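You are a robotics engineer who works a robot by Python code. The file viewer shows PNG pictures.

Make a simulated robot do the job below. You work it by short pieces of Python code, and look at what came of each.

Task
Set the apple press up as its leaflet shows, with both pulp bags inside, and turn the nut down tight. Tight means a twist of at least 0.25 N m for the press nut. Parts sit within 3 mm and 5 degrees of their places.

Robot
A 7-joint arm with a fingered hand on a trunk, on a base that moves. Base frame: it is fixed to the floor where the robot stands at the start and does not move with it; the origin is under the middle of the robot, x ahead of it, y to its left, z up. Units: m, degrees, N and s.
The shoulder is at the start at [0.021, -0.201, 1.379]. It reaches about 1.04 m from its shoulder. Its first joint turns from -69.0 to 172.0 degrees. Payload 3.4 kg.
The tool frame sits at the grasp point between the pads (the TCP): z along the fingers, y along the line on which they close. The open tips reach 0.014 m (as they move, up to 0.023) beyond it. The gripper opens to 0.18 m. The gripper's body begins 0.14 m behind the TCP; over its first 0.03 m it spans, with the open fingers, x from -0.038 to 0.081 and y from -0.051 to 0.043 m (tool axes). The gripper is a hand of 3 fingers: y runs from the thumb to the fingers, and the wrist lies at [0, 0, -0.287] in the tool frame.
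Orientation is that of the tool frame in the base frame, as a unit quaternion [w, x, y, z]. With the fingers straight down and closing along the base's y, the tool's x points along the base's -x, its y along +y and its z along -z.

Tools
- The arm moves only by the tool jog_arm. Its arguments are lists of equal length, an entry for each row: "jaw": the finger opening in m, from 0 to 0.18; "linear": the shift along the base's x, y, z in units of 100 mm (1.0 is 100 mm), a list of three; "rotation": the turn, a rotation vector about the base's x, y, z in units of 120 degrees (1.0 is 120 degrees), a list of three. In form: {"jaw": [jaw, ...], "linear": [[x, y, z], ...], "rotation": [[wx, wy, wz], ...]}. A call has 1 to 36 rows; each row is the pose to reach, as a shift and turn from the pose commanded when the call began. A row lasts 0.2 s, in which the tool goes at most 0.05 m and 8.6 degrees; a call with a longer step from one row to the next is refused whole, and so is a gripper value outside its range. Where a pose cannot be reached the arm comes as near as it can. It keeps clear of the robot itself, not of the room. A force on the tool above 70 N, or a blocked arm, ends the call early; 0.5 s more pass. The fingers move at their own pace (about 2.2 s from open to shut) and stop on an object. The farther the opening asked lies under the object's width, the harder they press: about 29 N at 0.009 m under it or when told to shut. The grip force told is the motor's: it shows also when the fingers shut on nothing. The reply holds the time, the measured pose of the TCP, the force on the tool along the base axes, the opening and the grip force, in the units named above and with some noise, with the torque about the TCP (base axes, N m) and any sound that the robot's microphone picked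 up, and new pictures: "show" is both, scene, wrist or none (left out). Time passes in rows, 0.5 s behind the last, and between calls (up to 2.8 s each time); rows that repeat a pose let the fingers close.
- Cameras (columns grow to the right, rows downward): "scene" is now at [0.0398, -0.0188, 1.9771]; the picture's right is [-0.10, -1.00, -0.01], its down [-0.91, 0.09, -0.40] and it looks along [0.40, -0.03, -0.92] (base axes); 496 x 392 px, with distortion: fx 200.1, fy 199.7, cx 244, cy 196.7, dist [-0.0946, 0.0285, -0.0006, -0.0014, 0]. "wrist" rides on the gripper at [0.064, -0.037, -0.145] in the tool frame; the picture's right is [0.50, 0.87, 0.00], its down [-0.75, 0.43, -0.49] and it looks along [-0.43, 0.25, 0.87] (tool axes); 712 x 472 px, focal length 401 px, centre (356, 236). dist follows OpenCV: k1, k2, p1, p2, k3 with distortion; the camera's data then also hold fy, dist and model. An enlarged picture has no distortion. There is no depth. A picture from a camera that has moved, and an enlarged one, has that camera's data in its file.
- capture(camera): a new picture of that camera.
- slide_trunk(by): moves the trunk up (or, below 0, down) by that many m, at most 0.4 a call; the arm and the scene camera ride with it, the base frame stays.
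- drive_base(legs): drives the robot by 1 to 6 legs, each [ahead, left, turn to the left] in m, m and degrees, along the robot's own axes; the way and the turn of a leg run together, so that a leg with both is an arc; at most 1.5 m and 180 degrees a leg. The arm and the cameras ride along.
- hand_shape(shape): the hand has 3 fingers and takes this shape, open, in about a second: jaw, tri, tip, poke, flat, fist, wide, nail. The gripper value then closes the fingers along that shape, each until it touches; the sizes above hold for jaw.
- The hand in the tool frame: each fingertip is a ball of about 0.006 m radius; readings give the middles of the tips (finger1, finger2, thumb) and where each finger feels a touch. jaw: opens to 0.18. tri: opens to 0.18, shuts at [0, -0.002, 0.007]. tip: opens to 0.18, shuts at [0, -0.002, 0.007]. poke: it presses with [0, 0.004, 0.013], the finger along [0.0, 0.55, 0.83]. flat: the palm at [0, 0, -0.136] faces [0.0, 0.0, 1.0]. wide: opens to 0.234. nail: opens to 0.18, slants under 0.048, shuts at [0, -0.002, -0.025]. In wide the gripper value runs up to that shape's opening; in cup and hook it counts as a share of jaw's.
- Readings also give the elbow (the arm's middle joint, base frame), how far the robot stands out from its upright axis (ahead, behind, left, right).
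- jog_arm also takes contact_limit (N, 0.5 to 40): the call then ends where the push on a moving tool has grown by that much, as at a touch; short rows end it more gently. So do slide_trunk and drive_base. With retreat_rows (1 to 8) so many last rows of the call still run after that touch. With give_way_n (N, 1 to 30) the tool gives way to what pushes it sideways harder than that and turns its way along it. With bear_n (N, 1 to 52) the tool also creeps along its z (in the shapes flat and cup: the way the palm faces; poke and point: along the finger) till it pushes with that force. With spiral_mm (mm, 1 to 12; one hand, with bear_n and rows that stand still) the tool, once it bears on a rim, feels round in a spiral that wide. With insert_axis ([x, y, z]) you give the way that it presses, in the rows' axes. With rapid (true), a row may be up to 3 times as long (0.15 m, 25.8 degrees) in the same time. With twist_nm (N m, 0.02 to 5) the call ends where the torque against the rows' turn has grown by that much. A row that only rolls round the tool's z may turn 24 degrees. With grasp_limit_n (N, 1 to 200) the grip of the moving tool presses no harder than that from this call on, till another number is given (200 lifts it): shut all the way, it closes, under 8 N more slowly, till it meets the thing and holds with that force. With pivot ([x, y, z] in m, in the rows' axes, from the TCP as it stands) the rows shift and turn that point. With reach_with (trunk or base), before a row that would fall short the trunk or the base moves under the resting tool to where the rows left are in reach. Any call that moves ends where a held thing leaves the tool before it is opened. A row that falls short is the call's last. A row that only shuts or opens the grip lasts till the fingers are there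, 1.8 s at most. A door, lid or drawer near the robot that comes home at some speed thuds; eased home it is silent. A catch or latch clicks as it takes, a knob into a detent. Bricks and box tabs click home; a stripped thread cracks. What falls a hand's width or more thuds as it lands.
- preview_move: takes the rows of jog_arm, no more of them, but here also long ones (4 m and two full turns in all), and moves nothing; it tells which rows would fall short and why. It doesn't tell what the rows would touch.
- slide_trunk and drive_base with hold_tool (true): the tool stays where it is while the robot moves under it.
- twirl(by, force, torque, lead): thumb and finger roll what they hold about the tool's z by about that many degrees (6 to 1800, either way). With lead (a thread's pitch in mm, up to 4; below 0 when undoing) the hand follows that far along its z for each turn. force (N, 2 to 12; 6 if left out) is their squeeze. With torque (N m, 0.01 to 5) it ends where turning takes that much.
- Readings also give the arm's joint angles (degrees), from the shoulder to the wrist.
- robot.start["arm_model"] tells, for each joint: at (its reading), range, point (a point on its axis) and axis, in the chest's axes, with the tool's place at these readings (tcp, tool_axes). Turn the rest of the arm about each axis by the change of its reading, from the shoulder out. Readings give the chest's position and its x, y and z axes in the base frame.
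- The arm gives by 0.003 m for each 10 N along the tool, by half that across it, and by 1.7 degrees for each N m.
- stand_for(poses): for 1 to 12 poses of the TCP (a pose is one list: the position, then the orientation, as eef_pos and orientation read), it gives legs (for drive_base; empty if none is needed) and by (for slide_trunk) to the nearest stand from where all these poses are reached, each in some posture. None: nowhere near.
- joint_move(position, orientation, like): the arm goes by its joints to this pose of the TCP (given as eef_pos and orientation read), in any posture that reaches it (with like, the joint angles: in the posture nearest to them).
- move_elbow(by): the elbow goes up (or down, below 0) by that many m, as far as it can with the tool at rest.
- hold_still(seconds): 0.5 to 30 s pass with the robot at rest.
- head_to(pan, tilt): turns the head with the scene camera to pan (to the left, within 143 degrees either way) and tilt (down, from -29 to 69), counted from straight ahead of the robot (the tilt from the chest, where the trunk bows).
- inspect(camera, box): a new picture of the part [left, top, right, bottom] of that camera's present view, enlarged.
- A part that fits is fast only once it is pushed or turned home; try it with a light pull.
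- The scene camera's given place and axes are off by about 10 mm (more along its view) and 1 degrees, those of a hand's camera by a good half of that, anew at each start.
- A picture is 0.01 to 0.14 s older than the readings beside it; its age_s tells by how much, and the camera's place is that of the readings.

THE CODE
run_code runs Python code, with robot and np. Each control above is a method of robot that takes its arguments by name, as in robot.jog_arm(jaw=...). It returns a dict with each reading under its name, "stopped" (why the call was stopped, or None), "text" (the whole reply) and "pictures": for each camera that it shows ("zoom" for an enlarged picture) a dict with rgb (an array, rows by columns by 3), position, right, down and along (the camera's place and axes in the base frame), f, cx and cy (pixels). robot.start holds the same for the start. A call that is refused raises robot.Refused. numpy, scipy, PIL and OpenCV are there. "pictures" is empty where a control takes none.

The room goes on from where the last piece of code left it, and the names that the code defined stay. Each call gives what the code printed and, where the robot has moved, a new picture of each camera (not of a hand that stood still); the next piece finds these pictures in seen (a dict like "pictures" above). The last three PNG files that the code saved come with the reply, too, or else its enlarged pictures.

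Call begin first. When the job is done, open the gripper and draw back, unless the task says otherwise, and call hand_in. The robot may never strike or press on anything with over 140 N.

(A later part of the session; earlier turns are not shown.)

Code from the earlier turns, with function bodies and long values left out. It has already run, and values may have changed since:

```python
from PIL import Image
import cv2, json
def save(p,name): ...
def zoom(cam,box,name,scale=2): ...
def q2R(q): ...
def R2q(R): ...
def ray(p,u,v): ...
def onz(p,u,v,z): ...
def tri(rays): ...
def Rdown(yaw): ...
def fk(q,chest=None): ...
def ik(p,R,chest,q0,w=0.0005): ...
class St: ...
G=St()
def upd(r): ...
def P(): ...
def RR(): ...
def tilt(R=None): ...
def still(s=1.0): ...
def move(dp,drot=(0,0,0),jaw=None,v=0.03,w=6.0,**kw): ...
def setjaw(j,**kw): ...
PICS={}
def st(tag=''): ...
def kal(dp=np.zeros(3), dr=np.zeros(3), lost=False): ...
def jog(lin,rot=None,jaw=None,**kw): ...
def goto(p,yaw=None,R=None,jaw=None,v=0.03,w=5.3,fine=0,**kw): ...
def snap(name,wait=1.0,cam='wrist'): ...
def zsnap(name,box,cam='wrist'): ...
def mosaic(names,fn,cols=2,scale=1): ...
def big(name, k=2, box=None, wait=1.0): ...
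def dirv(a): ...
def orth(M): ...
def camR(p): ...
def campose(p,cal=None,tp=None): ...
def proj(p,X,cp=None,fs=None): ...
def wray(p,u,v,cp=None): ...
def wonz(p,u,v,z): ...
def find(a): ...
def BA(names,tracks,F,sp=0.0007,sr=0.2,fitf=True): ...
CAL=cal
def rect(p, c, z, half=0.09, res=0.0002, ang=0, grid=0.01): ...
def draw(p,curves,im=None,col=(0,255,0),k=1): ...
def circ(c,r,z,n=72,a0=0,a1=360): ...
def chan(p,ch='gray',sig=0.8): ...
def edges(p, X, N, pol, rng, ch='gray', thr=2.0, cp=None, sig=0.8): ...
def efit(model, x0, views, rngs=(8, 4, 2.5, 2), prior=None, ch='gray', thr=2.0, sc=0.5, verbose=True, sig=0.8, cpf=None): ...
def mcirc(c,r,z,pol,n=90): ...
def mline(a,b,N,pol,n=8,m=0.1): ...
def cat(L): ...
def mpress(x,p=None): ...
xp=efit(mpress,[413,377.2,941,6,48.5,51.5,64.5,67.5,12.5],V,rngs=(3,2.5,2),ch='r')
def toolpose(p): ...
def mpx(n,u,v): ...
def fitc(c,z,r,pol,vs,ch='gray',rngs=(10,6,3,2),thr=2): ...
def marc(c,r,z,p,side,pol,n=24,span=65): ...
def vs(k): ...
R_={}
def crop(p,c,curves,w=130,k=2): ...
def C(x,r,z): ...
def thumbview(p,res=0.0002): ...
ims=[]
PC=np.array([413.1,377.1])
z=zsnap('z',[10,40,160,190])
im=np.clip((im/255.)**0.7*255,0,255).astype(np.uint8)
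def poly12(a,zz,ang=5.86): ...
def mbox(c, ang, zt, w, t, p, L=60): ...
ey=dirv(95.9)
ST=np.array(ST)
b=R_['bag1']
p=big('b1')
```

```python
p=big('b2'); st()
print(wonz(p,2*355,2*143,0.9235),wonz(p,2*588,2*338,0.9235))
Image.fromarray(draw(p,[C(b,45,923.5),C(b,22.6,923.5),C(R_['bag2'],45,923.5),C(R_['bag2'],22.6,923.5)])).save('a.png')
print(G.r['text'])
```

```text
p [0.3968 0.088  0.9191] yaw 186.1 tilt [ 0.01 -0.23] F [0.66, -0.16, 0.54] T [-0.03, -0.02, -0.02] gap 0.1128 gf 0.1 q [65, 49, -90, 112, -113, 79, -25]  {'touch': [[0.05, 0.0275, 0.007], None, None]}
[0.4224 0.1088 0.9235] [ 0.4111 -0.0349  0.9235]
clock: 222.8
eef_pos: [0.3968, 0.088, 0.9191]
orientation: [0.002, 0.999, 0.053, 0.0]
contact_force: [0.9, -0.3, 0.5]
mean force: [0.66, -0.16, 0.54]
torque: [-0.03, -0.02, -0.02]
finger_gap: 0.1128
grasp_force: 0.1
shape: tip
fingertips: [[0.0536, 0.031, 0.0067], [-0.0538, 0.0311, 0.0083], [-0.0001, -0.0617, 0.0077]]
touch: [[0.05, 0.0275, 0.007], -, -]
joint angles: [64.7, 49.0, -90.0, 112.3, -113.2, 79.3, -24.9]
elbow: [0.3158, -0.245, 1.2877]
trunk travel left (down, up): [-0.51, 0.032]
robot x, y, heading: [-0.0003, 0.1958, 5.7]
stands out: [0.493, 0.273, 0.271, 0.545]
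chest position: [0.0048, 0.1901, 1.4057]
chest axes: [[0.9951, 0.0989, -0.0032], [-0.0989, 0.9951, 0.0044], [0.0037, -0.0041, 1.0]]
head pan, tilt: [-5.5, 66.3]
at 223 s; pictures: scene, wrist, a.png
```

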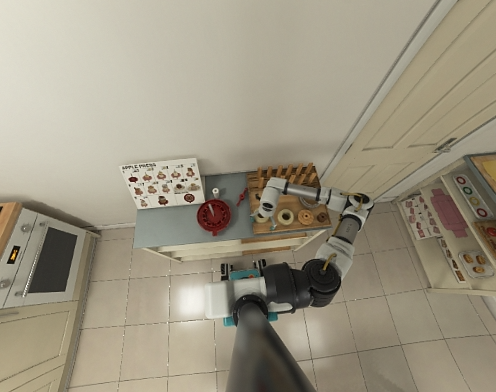

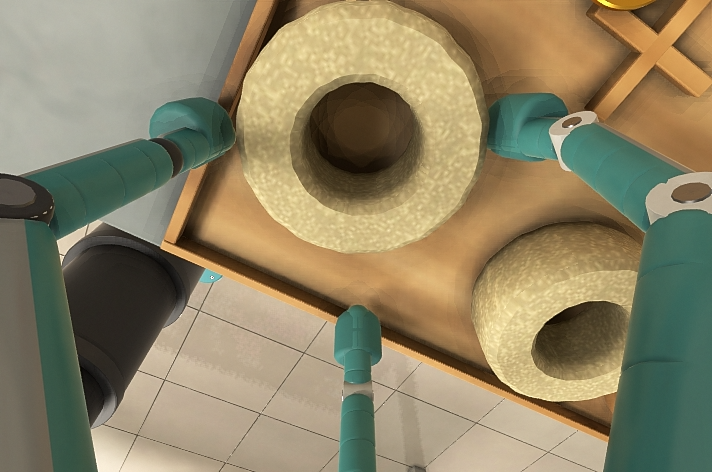

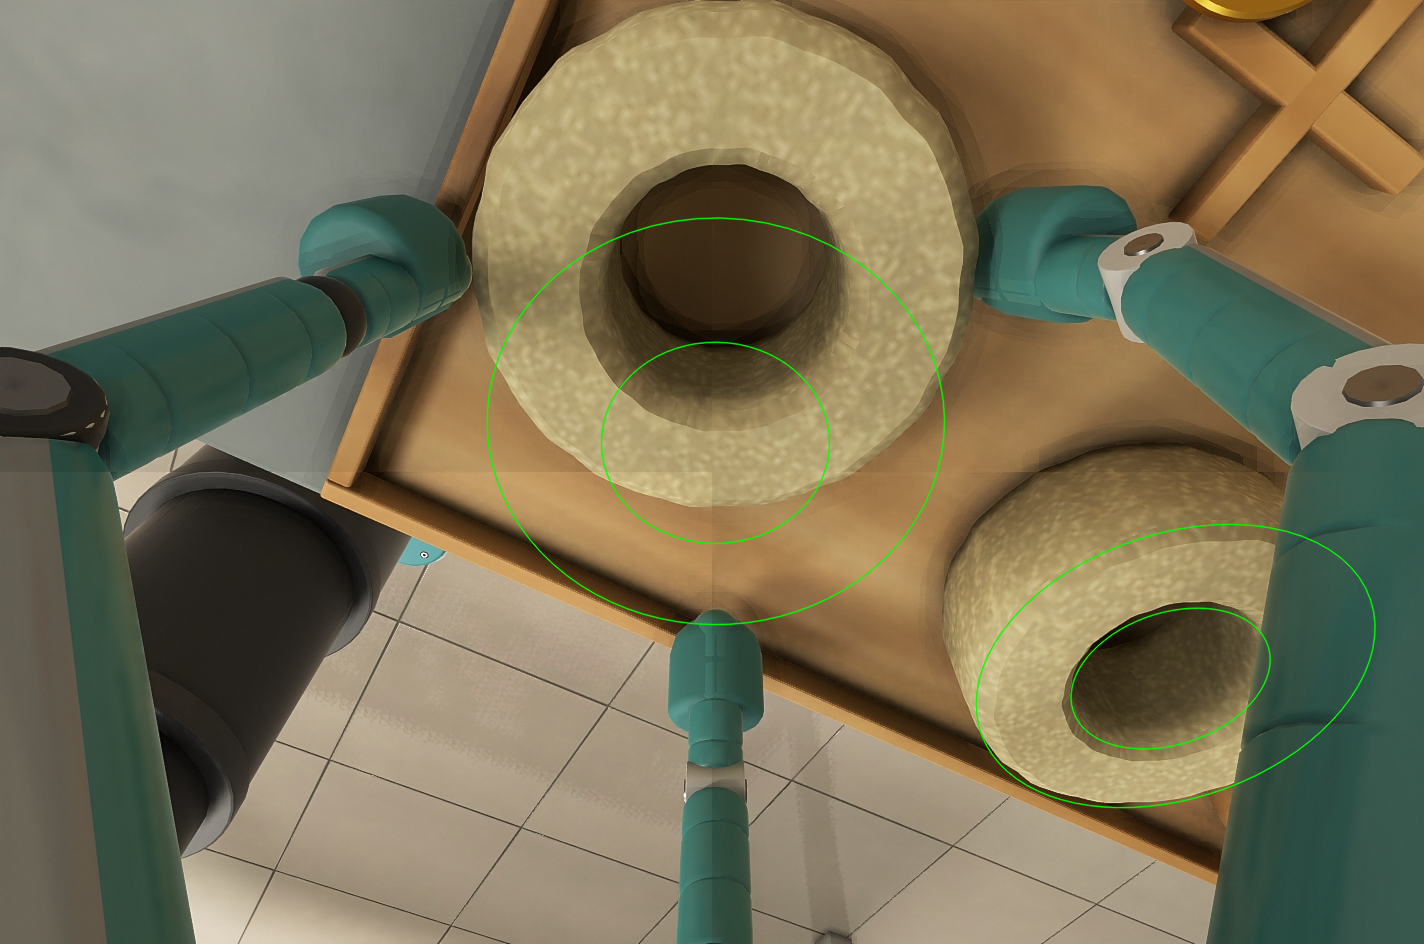

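```python
def fitbag(p,c,z=923.5,rngs=(20,10,6,4,3)):
    return efit(lambda x,p:cat([marc(x[:2],45.2,z-1,p,'far',0,span=90),marc(x[:2],23,z,p,'near',1,span=70)]),c,[p],rngs=rngs,ch='g',sig=1.5)
print(fitbag(p,[422,109]))
for z in (0.93,0.945,0.97):
    goto([G.ep[0],G.ep[1],z],186,v=0.008); st(); print(G.inn[0],G.r['chest position'])
p=big('b3'); x=fitbag(p,[422,109])
goto([x[0]/1000,x[1]/1000,0.97],186,fine=1); p=big('b4'); x=fitbag(p,x); st()
Image.fromarray(draw(p,[C(x,45,923.5),C(x,22.6,923.5)])).save('a.png')
```

```text
fit [421.59 108.04] n 33/48 med 0.95 in 0.52
[421.5914 108.0371]
 p [0.3962 0.088  0.9297] yaw 186.1 tilt [ 0.01 -0.11] F [0.1, 0.8, 0.3] T [0.04, -0.04, -0.01] gap 0.1126 gf 0.0 q [66, 49, -89, 113, -112, 80, -25]  
[-0.0786 -0.5501 -0.3   ] [0.0047, 0.1901, 1.4057]
 p [0.3959 0.0895 0.9443] yaw 186.3 tilt [ 0.12 -0.11] F [-0.8, -0.3, -0.5] T [-0.02, 0.01, 0.0] gap 0.1134 gf 0.0 q [67, 50, -89, 114, -111, 82, -24]  
[-0.364   1.0522 -0.7   ] [0.0047, 0.1902, 1.4056]
 p [0.3954 0.0891 0.9713] yaw 186.3 tilt [ 0.12 -0.11] F [0.1, -0.2, 0.6] T [-0.01, -0.02, 0.02] gap 0.1134 gf 0.0 q [68, 50, -87, 116, -109, 84, -24]  
[-0.8037  0.4779  1.3   ] [0.0046, 0.1902, 1.4057]
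fit [419.   108.82] n 38/48 med 0.71 in 0.63
fit [419.19 105.75] n 48/48 med 0.68 in 0.65
 p [0.4186 0.1097 0.9688] yaw 186.2 tilt [ 0.01 -0.11] F [0.07, -0.07, -0.07] T [-0.03, 0.0, -0.03] gap 0.1134 gf 0.0 q [69, 46, -87, 111, -108, 84, -25]
at 230 s; pictures: scene, wrist, a.png
```

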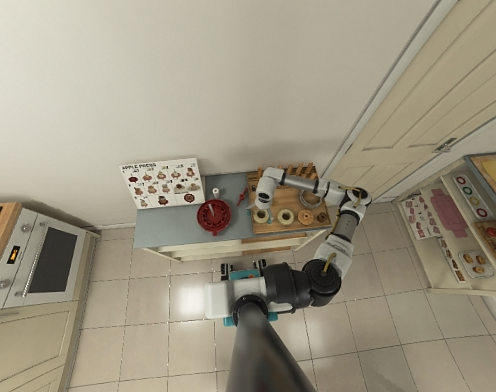

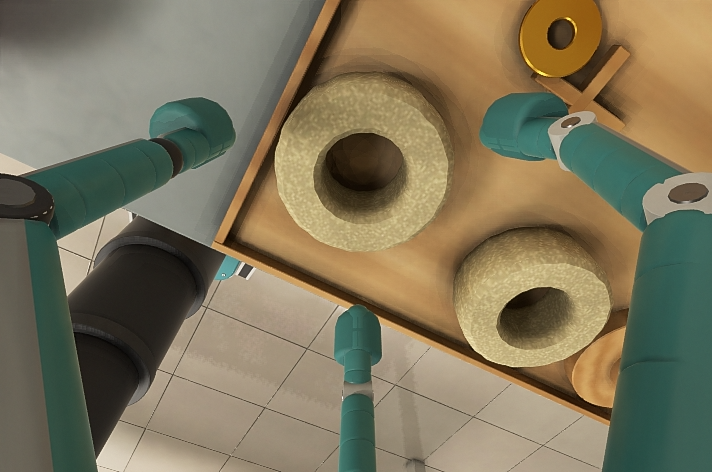

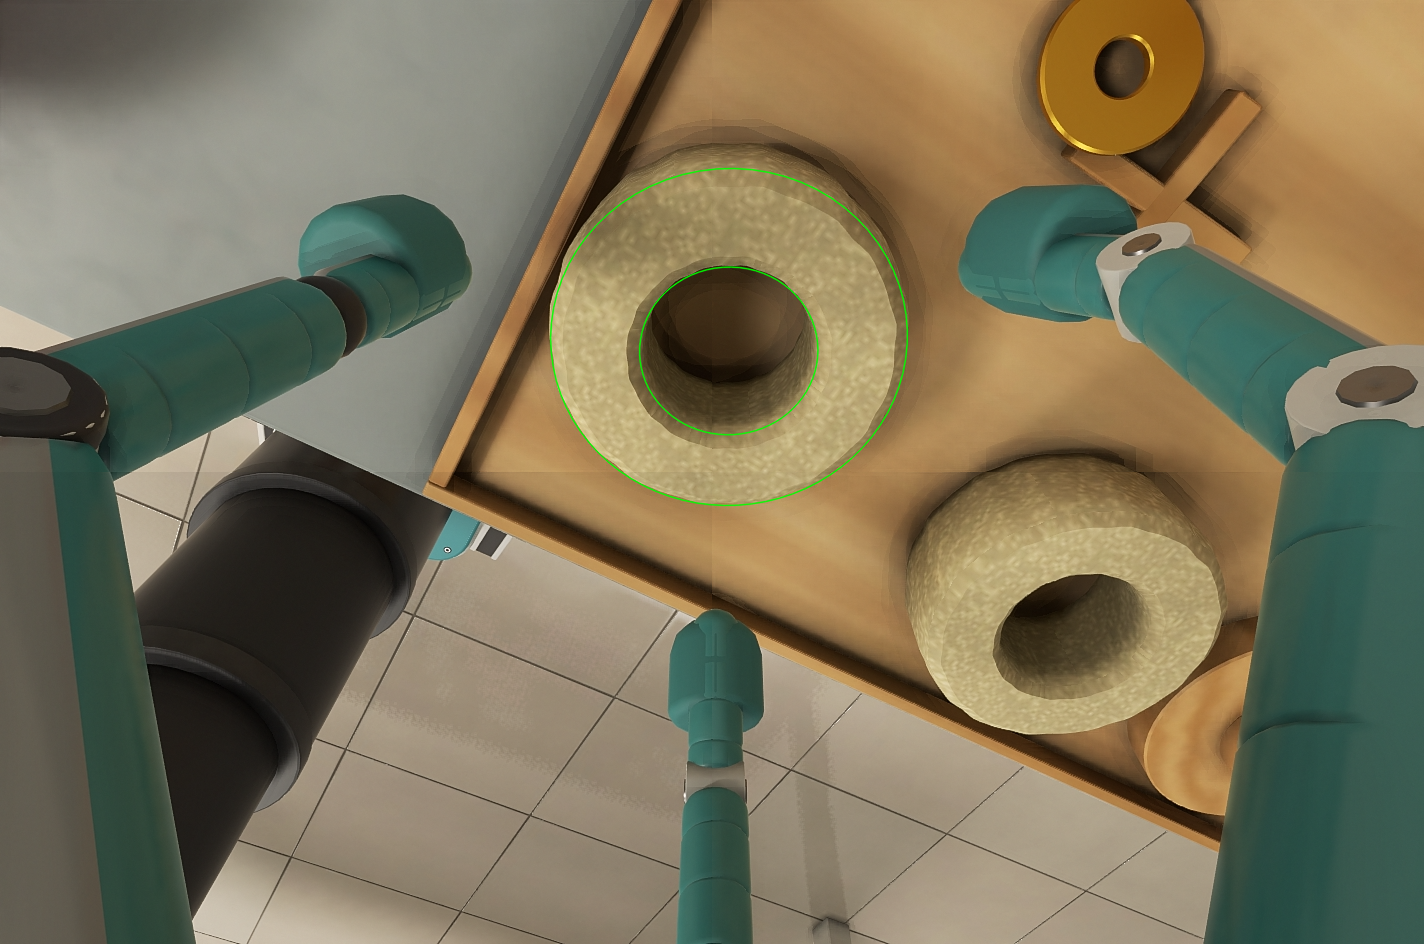

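```python
ims=[]
for z in (0.955,0.94,0.93,0.919):
    goto([0.4195,0.107,z],186,v=0.006,contact_limit=3); st(); ims.append(snap('tmp',0)['rgb'])
    if G.r['stopped'] or 'touch' in G.r: break
mosaic(ims,'a.png')
```

```text
p [0.4207 0.1071 0.9553] yaw 185.6 tilt [-0.14  0.45] F [0.6, 0.2, 0.8] T [-0.01, 0.01, 0.0] gap 0.1134 gf 0.0 q [68, 47, -87, 110, -109, 83, -26]  
 p [0.418  0.107  0.9391] yaw 185.7 tilt [-0.13  0.34] F [-0.1, 0.6, 0.1] T [0.0, -0.01, -0.02] gap 0.1134 gf 0.0 q [66, 46, -88, 109, -110, 81, -26]  
 p [0.418  0.1081 0.9288] yaw 185.7 tilt [-0.02  0.46] F [0.6, -0.8, 0.2] T [-0.03, 0.01, 0.02] gap 0.1134 gf 0.0 q [66, 46, -88, 108, -111, 80, -26]  
 p [0.4189 0.1073 0.9186] yaw 185.7 tilt [-0.03  0.57] F [-0.3, -0.4, -0.1] T [0.03, 0.03, -0.03] gap 0.1134 gf 0.0 q [66, 46, -90, 108, -111, 79, -26]
at 235 s; pictures: scene, wrist, a.png
```

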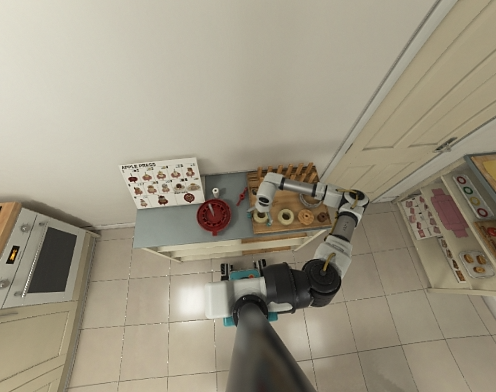

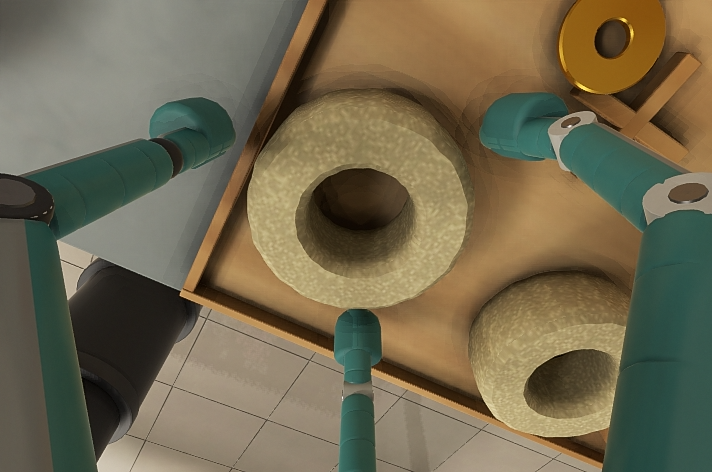

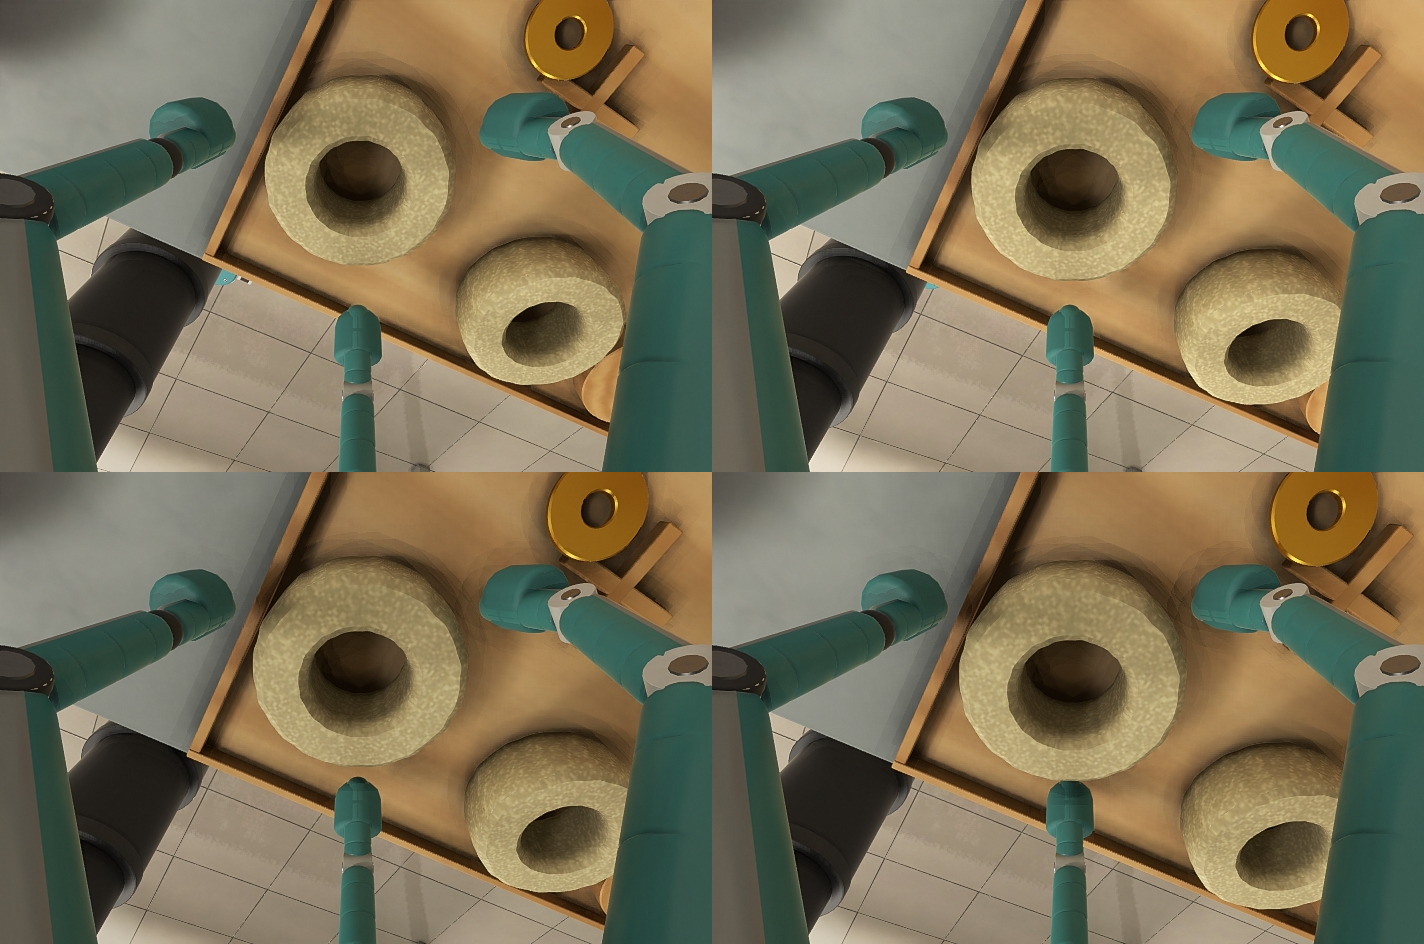

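```python
goto([0.4195,0.107,0.917],186,v=0.006,contact_limit=3); st()
setjaw(0.0,grasp_limit_n=10); still(1); st(); print(G.r['fingertips'])
move([0,0,0.02],v=0.006); still(1); st(); print(G.r['fingertips'])
p=big('b5'); save(p,'a.png')
```

```text
p [0.4193 0.1055 0.9169] yaw 185.7 tilt [-0.13  0.34] F [0.7, -1.2, -0.7] T [-0.03, 0.0, 0.02] gap 0.1134 gf 0.0 q [66, 46, -90, 108, -111, 79, -26]  
 p [0.4194 0.1055 0.9166] yaw 185.7 tilt [-0.14  0.45] F [0.52, -0.22, 0.0] T [-0.03, -0.03, 0.05] gap 0.0872 gf 10.1 q [66, 46, -90, 108, -111, 79, -26]  {'touch': [[0.0396, 0.0242, 0.0068], [-0.0414, 0.0233, 0.0071], [0.0005, -0.0463, 0.0066]]}
[[0.0435, 0.0263, 0.0064], [-0.0435, 0.0252, 0.0065], [-0.0007, -0.0493, 0.0073]]
 p [0.4222 0.1078 0.9371] yaw 185.7 tilt [-0.13  0.34] F [0.04, 0.08, -2.03] T [0.0, 0.0, -0.03] gap 0.0871 gf 9.4 q [68, 46, -89, 109, -110, 81, -26]  {'touch': [[0.0412, 0.0239, 0.0068], [-0.0411, 0.0231, 0.0074], [0.0008, -0.0458, 0.0068]]}
[[0.0448, 0.025, 0.007], [-0.0433, 0.0258, 0.0073], [-0.0007, -0.0493, 0.0073]]
at 242 s; pictures: scene, wrist, a.png
```

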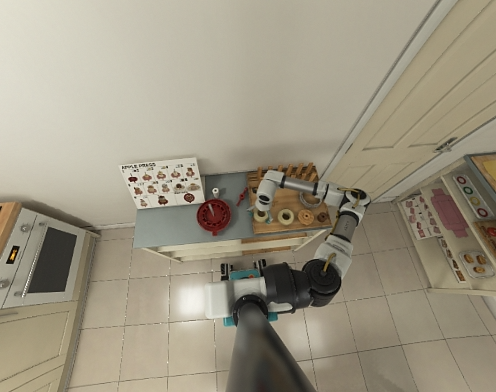

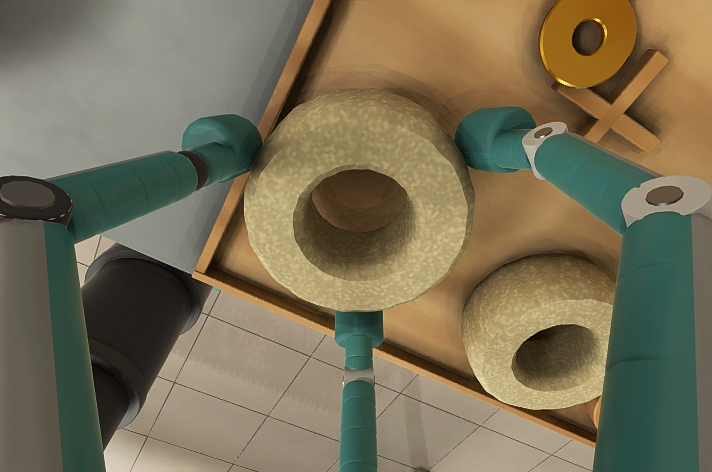

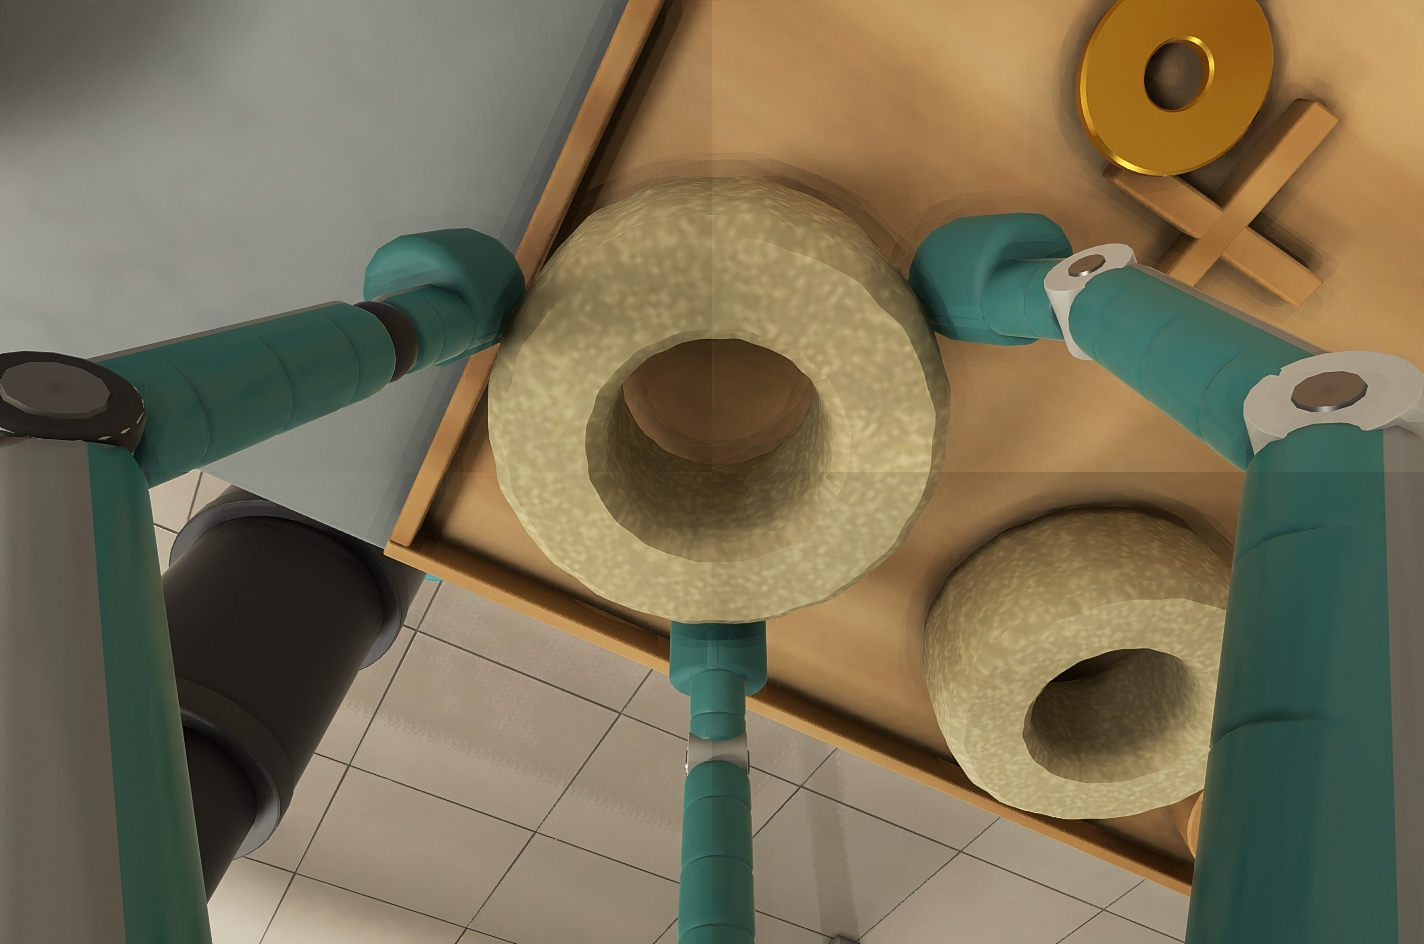

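```python
goto([G.ep[0],G.ep[1],1.15],186,v=0.025); st()
goto([PC[0]/1000,PC[1]/1000,1.15],186,v=0.025,fine=1); p=big('b6',wait=1.5); st()
def findpress(p,c=None,verbose=True):
    c=PC if c is None else c
    x=efit(lambda x,p:cat([mpress(np.r_[x[:2],xp[2:]]),]),c,[p],rngs=(5,3,2),ch='r',verbose=verbose)
    return x
x=findpress(p); x2=efit(lambda x,p:mcirc(x[:2],98.1,936.3,-1),PC,[p],rngs=(8,4,2),ch='rg'); print(toolpose(p)[0],G.ep)
Image.fromarray(draw(p,[C(x2,98.1,936.3),C(x2,4.25,1091.6),C(toolpose(p)[0]*1000,22.6,toolpose(p)[0][2]*1000+6.5),C(toolpose(p)[0]*1000,45,toolpose(p)[0][2]*1000+5.5)])).save('a.png')
```

```text
p [0.4199 0.1066 1.1495] yaw 185.8 tilt [-0.12  0.11] F [-0.1, 0.0, -1.8] T [0.02, 0.01, -0.03] gap 0.0869 gf 10.2 q [84, 47, -78, 115, -91, 99, -22]  {'touch': [[0.04, 0.0242, 0.0066], [-0.0414, 0.0227, 0.007], [0.0014, -0.0464, 0.0071]]}
 p [0.4129 0.3748 1.1496] yaw 186.3 tilt [ 0.12 -0.11] F [0.24, 0.0, -2.05] T [-0.03, 0.01, -0.02] gap 0.0869 gf 9.2 q [86, 6, -81, 88, -94, 99, -9]  {'touch': [[0.0405, 0.0246, 0.0068], [-0.0403, 0.0234, 0.0075], [0.001, -0.046, 0.0069]]}
fit [411.69 376.38] n 246/360 med 0.24 in 0.88
fit [411.72 376.3 ] n 44/90 med 0.21 in 0.95
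[0.413  0.3766 1.1502] [0.413  0.3762 1.1499]
at 252 s; pictures: scene, wrist, a.png
```

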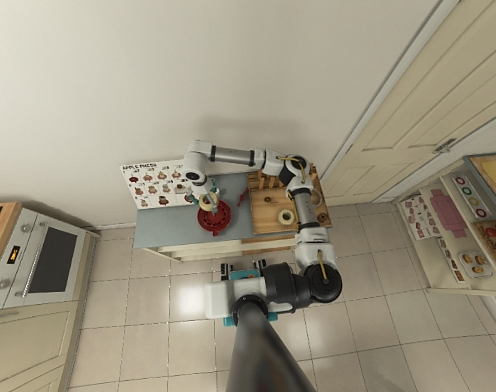

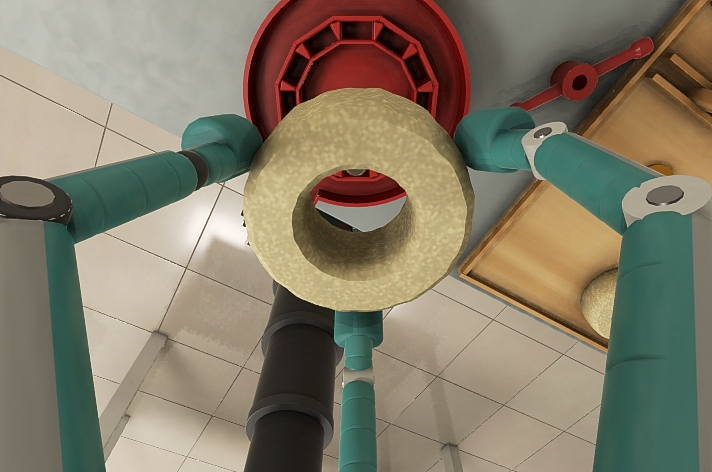

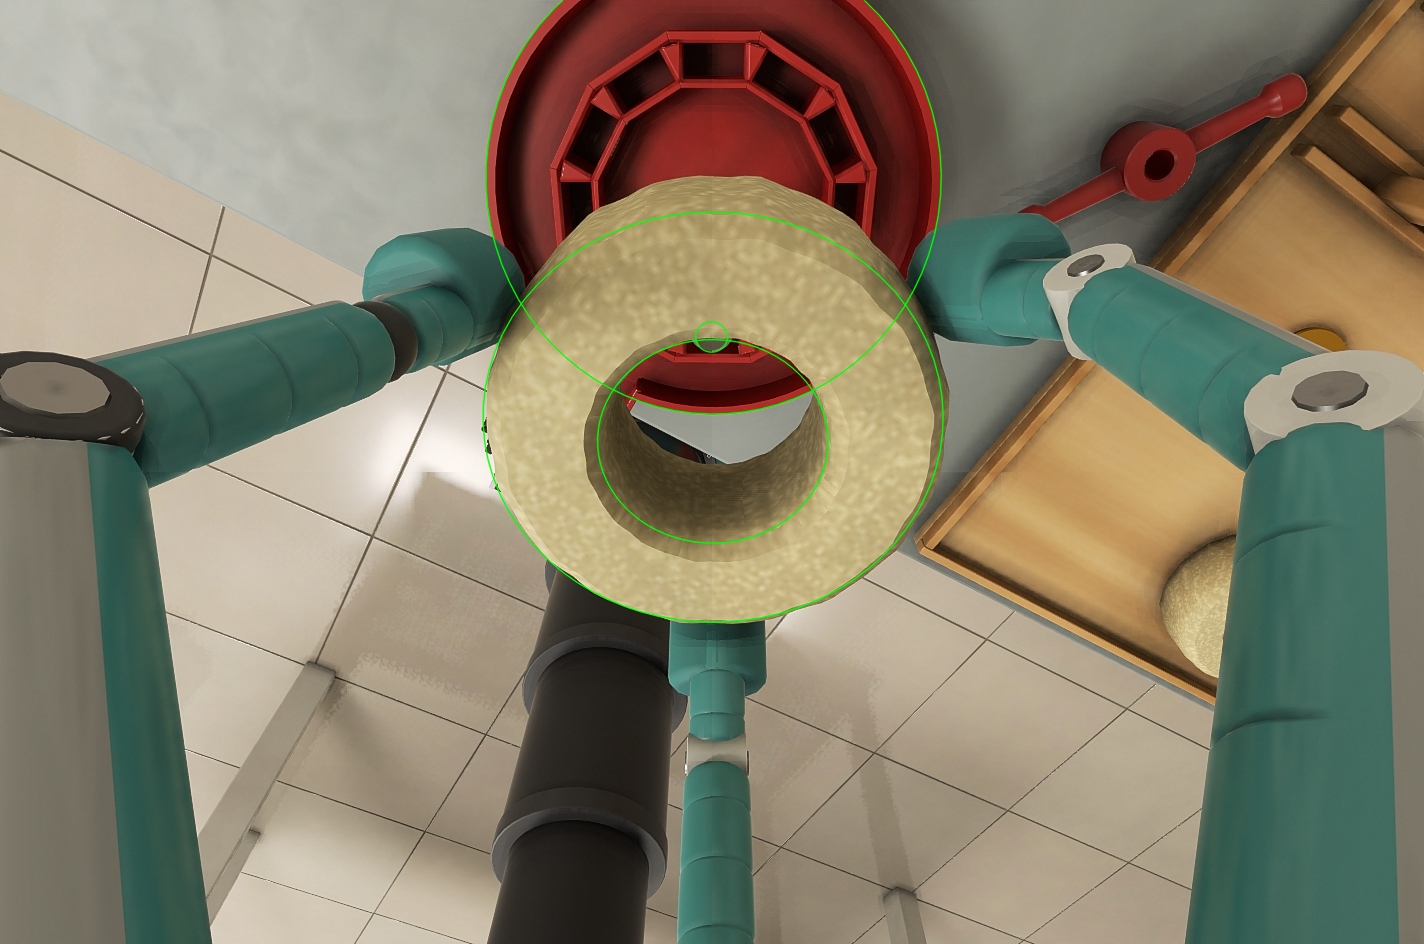

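```python
tx,ty=0.4117,0.3770
goto([tx,ty,1.06],186,v=0.015,contact_limit=4); st()
goto([tx,ty,0.985],186,v=0.015,contact_limit=4); p=big('b7'); st()
x=efit(lambda x,p:mcirc(x[:2],98.1,936.3,-1),PC,[p],rngs=(10,4,2),ch='rg'); print(toolpose(p)[0],G.ep)
Image.fromarray(draw(p,[C(x,98.1,936.3),C(x,4.25,1091.6),poly12(48.7,940.7)])).save('a.png')
```

```text
p [0.4119 0.3769 1.06  ] yaw 186.3 tilt [ 0.24 -0.1 ] F [0.4, 0.4, -3.2] T [-0.02, 0.0, 0.01] gap 0.0869 gf 10.3 q [80, 7, -86, 88, -100, 92, -10]  {'touch': [[0.0399, 0.0241, 0.0075], [-0.0404, 0.0236, 0.0071], [0.0007, -0.0456, 0.0059]]}
 p [0.4128 0.3778 0.9857] yaw 186.1 tilt [-0.11 -0.01] F [0.2, 0.17, -1.9] T [0.0, 0.01, 0.01] gap 0.0868 gf 9.9 q [74, 6, -91, 85, -105, 86, -11]  {'touch': [[0.0397, 0.024, 0.0069], [-0.0407, 0.0234, 0.0072], [0.0008, -0.0464, 0.0069]]}
fit [411.21 376.65] n 45/90 med 0.63 in 0.64
[0.4118 0.3778 0.9852] [0.4121 0.3773 0.9853]
at 261 s; pictures: scene, wrist, a.png
```

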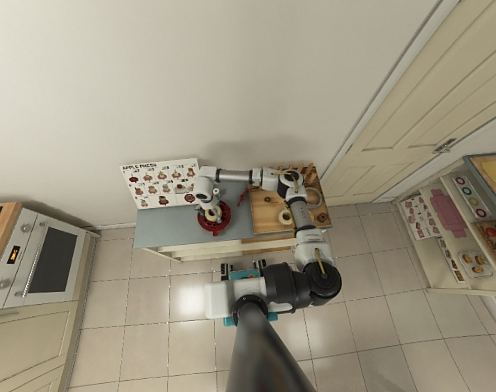

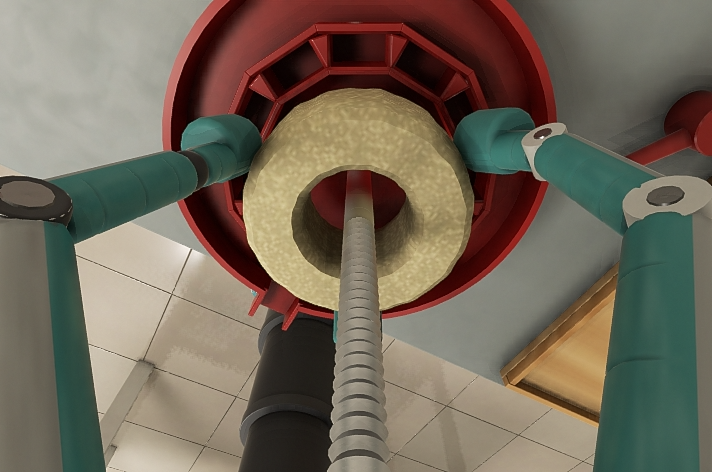

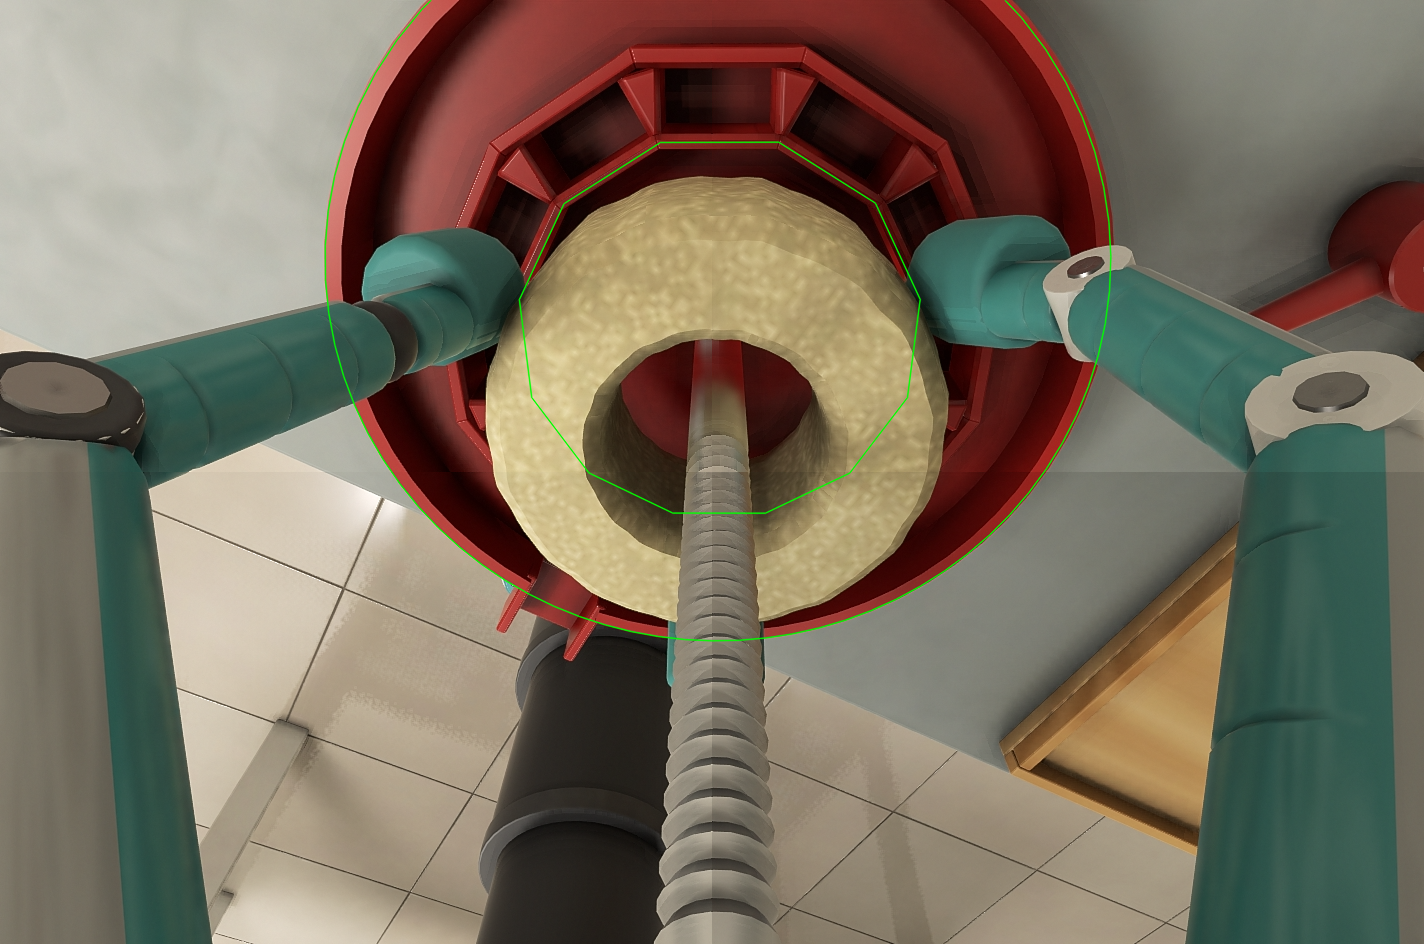

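```python
for z in (0.968,0.962,0.958):
    goto([tx,ty-0.0003,z],186,v=0.003,contact_limit=2.5); still(0.6); st()
    if G.r['mean force'][2]>-1.0: break
```

```text
p [0.4109 0.3767 0.9676] yaw 186.1 tilt [-0.11 -0.01] F [0.12, -0.12, -1.63] T [0.0, 0.02, -0.01] gap 0.0868 gf 10.1 q [73, 6, -92, 84, -106, 85, -12]  {'touch': [[0.04, 0.0239, 0.0066], [-0.0407, 0.0228, 0.0062], [0.0007, -0.0461, 0.0066]]}
 p [0.4121 0.3754 0.9607] yaw 186.1 tilt [-0.11 -0.01] F [-0.28, 0.09, -2.03] T [0.0, 0.01, 0.0] gap 0.0869 gf 10.2 q [73, 6, -92, 84, -107, 85, -12]  {'touch': [[0.0409, 0.0245, 0.0072], [-0.0409, 0.0222, 0.0072], [0.0016, -0.0458, 0.0068]]}
 p [0.4132 0.3765 0.9585] yaw 186.1 tilt [0. 0.] F [0.63, 0.32, -1.57] T [-0.01, 0.01, 0.0] gap 0.087 gf 10.1 q [73, 6, -92, 83, -107, 84, -12]  {'touch': [[0.04, 0.0221, 0.0067], [-0.0412, 0.0231, 0.0077], [0.0009, -0.0463, 0.0071]]}
at 267 s; pictures: scene, wrist
```

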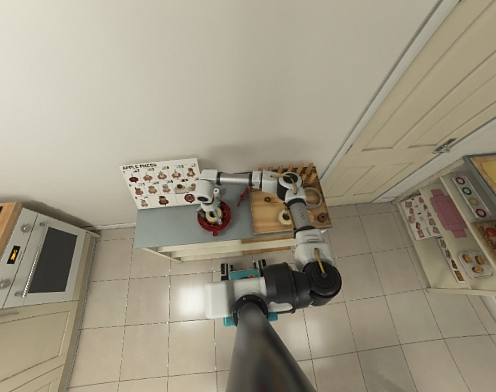

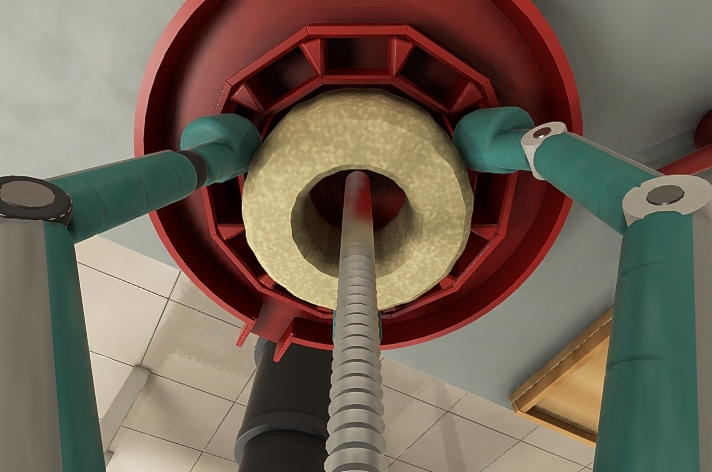

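```python
move([0,0,-0.002],contact_limit=2); still(0.6); st()
setjaw(0.108); still(0.6); st()
goto([tx,ty,1.13],186,v=0.02,contact_limit=5); st()
p=big('b8'); x=findpress(p); y=fitbag(p,x,957.2,rngs=(8,4,3))
Image.fromarray(draw(p,[C(y,45,957),C(y,22.6,957)])).save('a.png')
```

```text
p [0.4131 0.3766 0.9583] yaw 186.0 tilt [-0.11 -0.01] F [-0.38, -0.63, -0.52] T [-0.01, 0.01, 0.0] gap 0.087 gf 10.0 q [73, 6, -92, 83, -107, 84, -12]  {'touch': [[0.0408, 0.0244, 0.0073], [-0.0415, 0.0234, 0.0077], [0.0013, -0.0459, 0.0068]]}
 p [0.4115 0.376  0.9577] yaw 186.1 tilt [0. 0.] F [-0.31, -0.04, -0.12] T [0.05, 0.0, -0.01] gap 0.1072 gf 0.2 q [73, 6, -92, 84, -107, 84, -12]  
 p [0.4111 0.3773 1.1301] yaw 186.1 tilt [-0.01  0.11] F [-0.5, -0.8, -0.1] T [0.02, 0.01, 0.04] gap 0.1072 gf 0.1 q [85, 6, -83, 89, -95, 97, -8]  
fit [413.57 376.78] n 325/360 med 0.24 in 0.93
fit [412.36 376.81] n 46/48 med 0.66 in 0.67
at 279 s; pictures: scene, wrist, a.png
```

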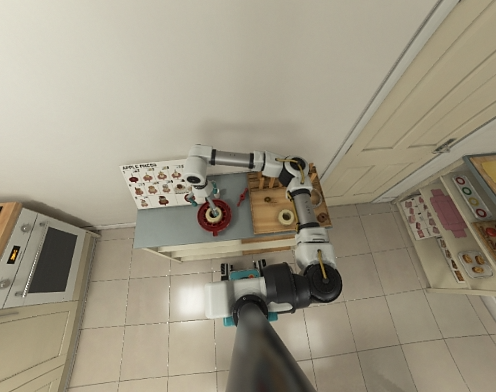

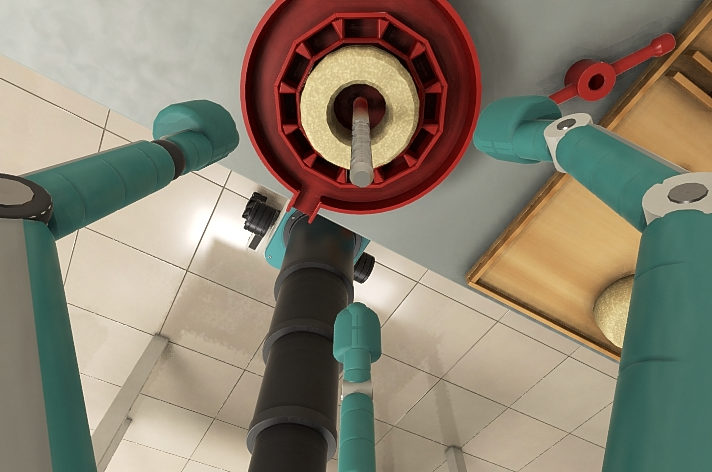

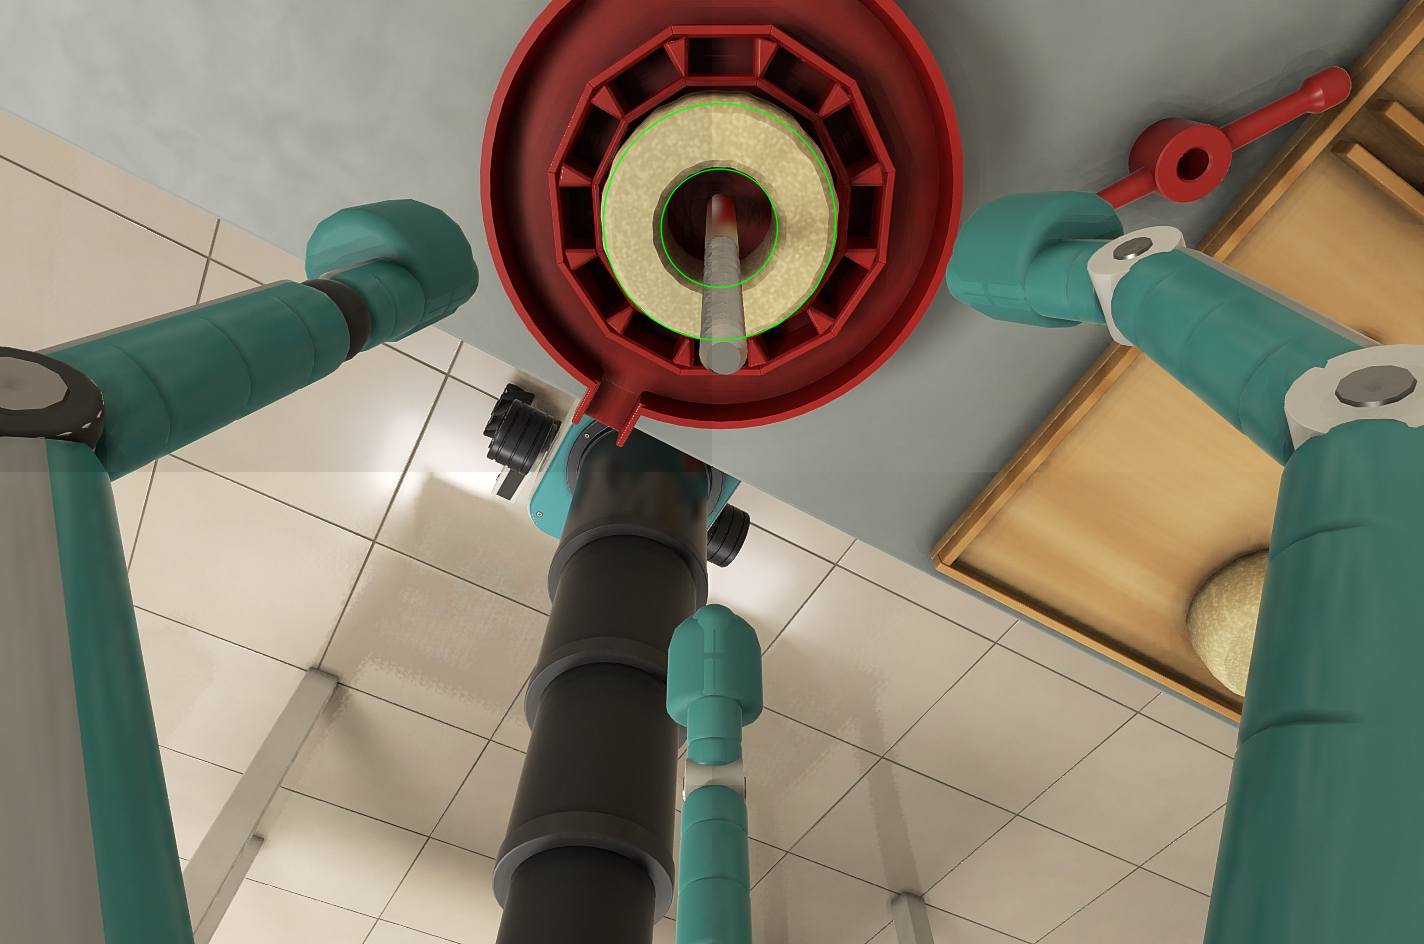

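```python
b=R_['bag2']
goto([0.41,0.2,1.13],186,jaw=0.114)
goto([b[0]/1000,b[1]/1000,1.05],186); goto([b[0]/1000,b[1]/1000,0.98],186,v=0.02,fine=1); p=big('b9'); x=fitbag(p,b[:2]); st()
ims=[]
if np.linalg.norm(x-b[:2])<4:
    for z in (0.95,0.93,0.917):
        goto([b[0]/1000,b[1]/1000,z],186,v=0.008,contact_limit=3); st(); ims.append(snap('tmp',0)['rgb'])
        if G.r['stopped'] or 'touch' in G.r: break
    mosaic(ims,'a.png')
```

```text
fit [408.82 -36.4 ] n 47/48 med 0.92 in 0.53
 p [ 0.4081 -0.0344  0.9809] yaw 186.1 tilt [0. 0.] F [0.03, -0.07, -0.21] T [0.04, -0.01, 0.02] gap 0.1132 gf 0.1 q [68, 68, -86, 116, -105, 79, -41]  
 p [ 0.41   -0.0338  0.9519] yaw 186.1 tilt [-0.11 -0.01] F [0.4, 0.5, -0.5] T [-0.04, 0.01, 0.03] gap 0.1132 gf 0.0 q [66, 67, -87, 114, -107, 76, -42]  
 p [ 0.409  -0.0347  0.9292] yaw 186.1 tilt [-0.11 -0.01] F [0.6, -0.3, -0.5] T [-0.01, 0.0, 0.0] gap 0.1132 gf 0.0 q [64, 66, -88, 113, -109, 74, -42]  
 p [ 0.4101 -0.0352  0.9174] yaw 186.1 tilt [-0.11 -0.01] F [-0.5, 0.6, 0.3] T [0.0, -0.03, 0.05] gap 0.1132 gf 0.0 q [63, 66, -88, 111, -110, 73, -42]
at 292 s; pictures: scene, wrist, a.png
```

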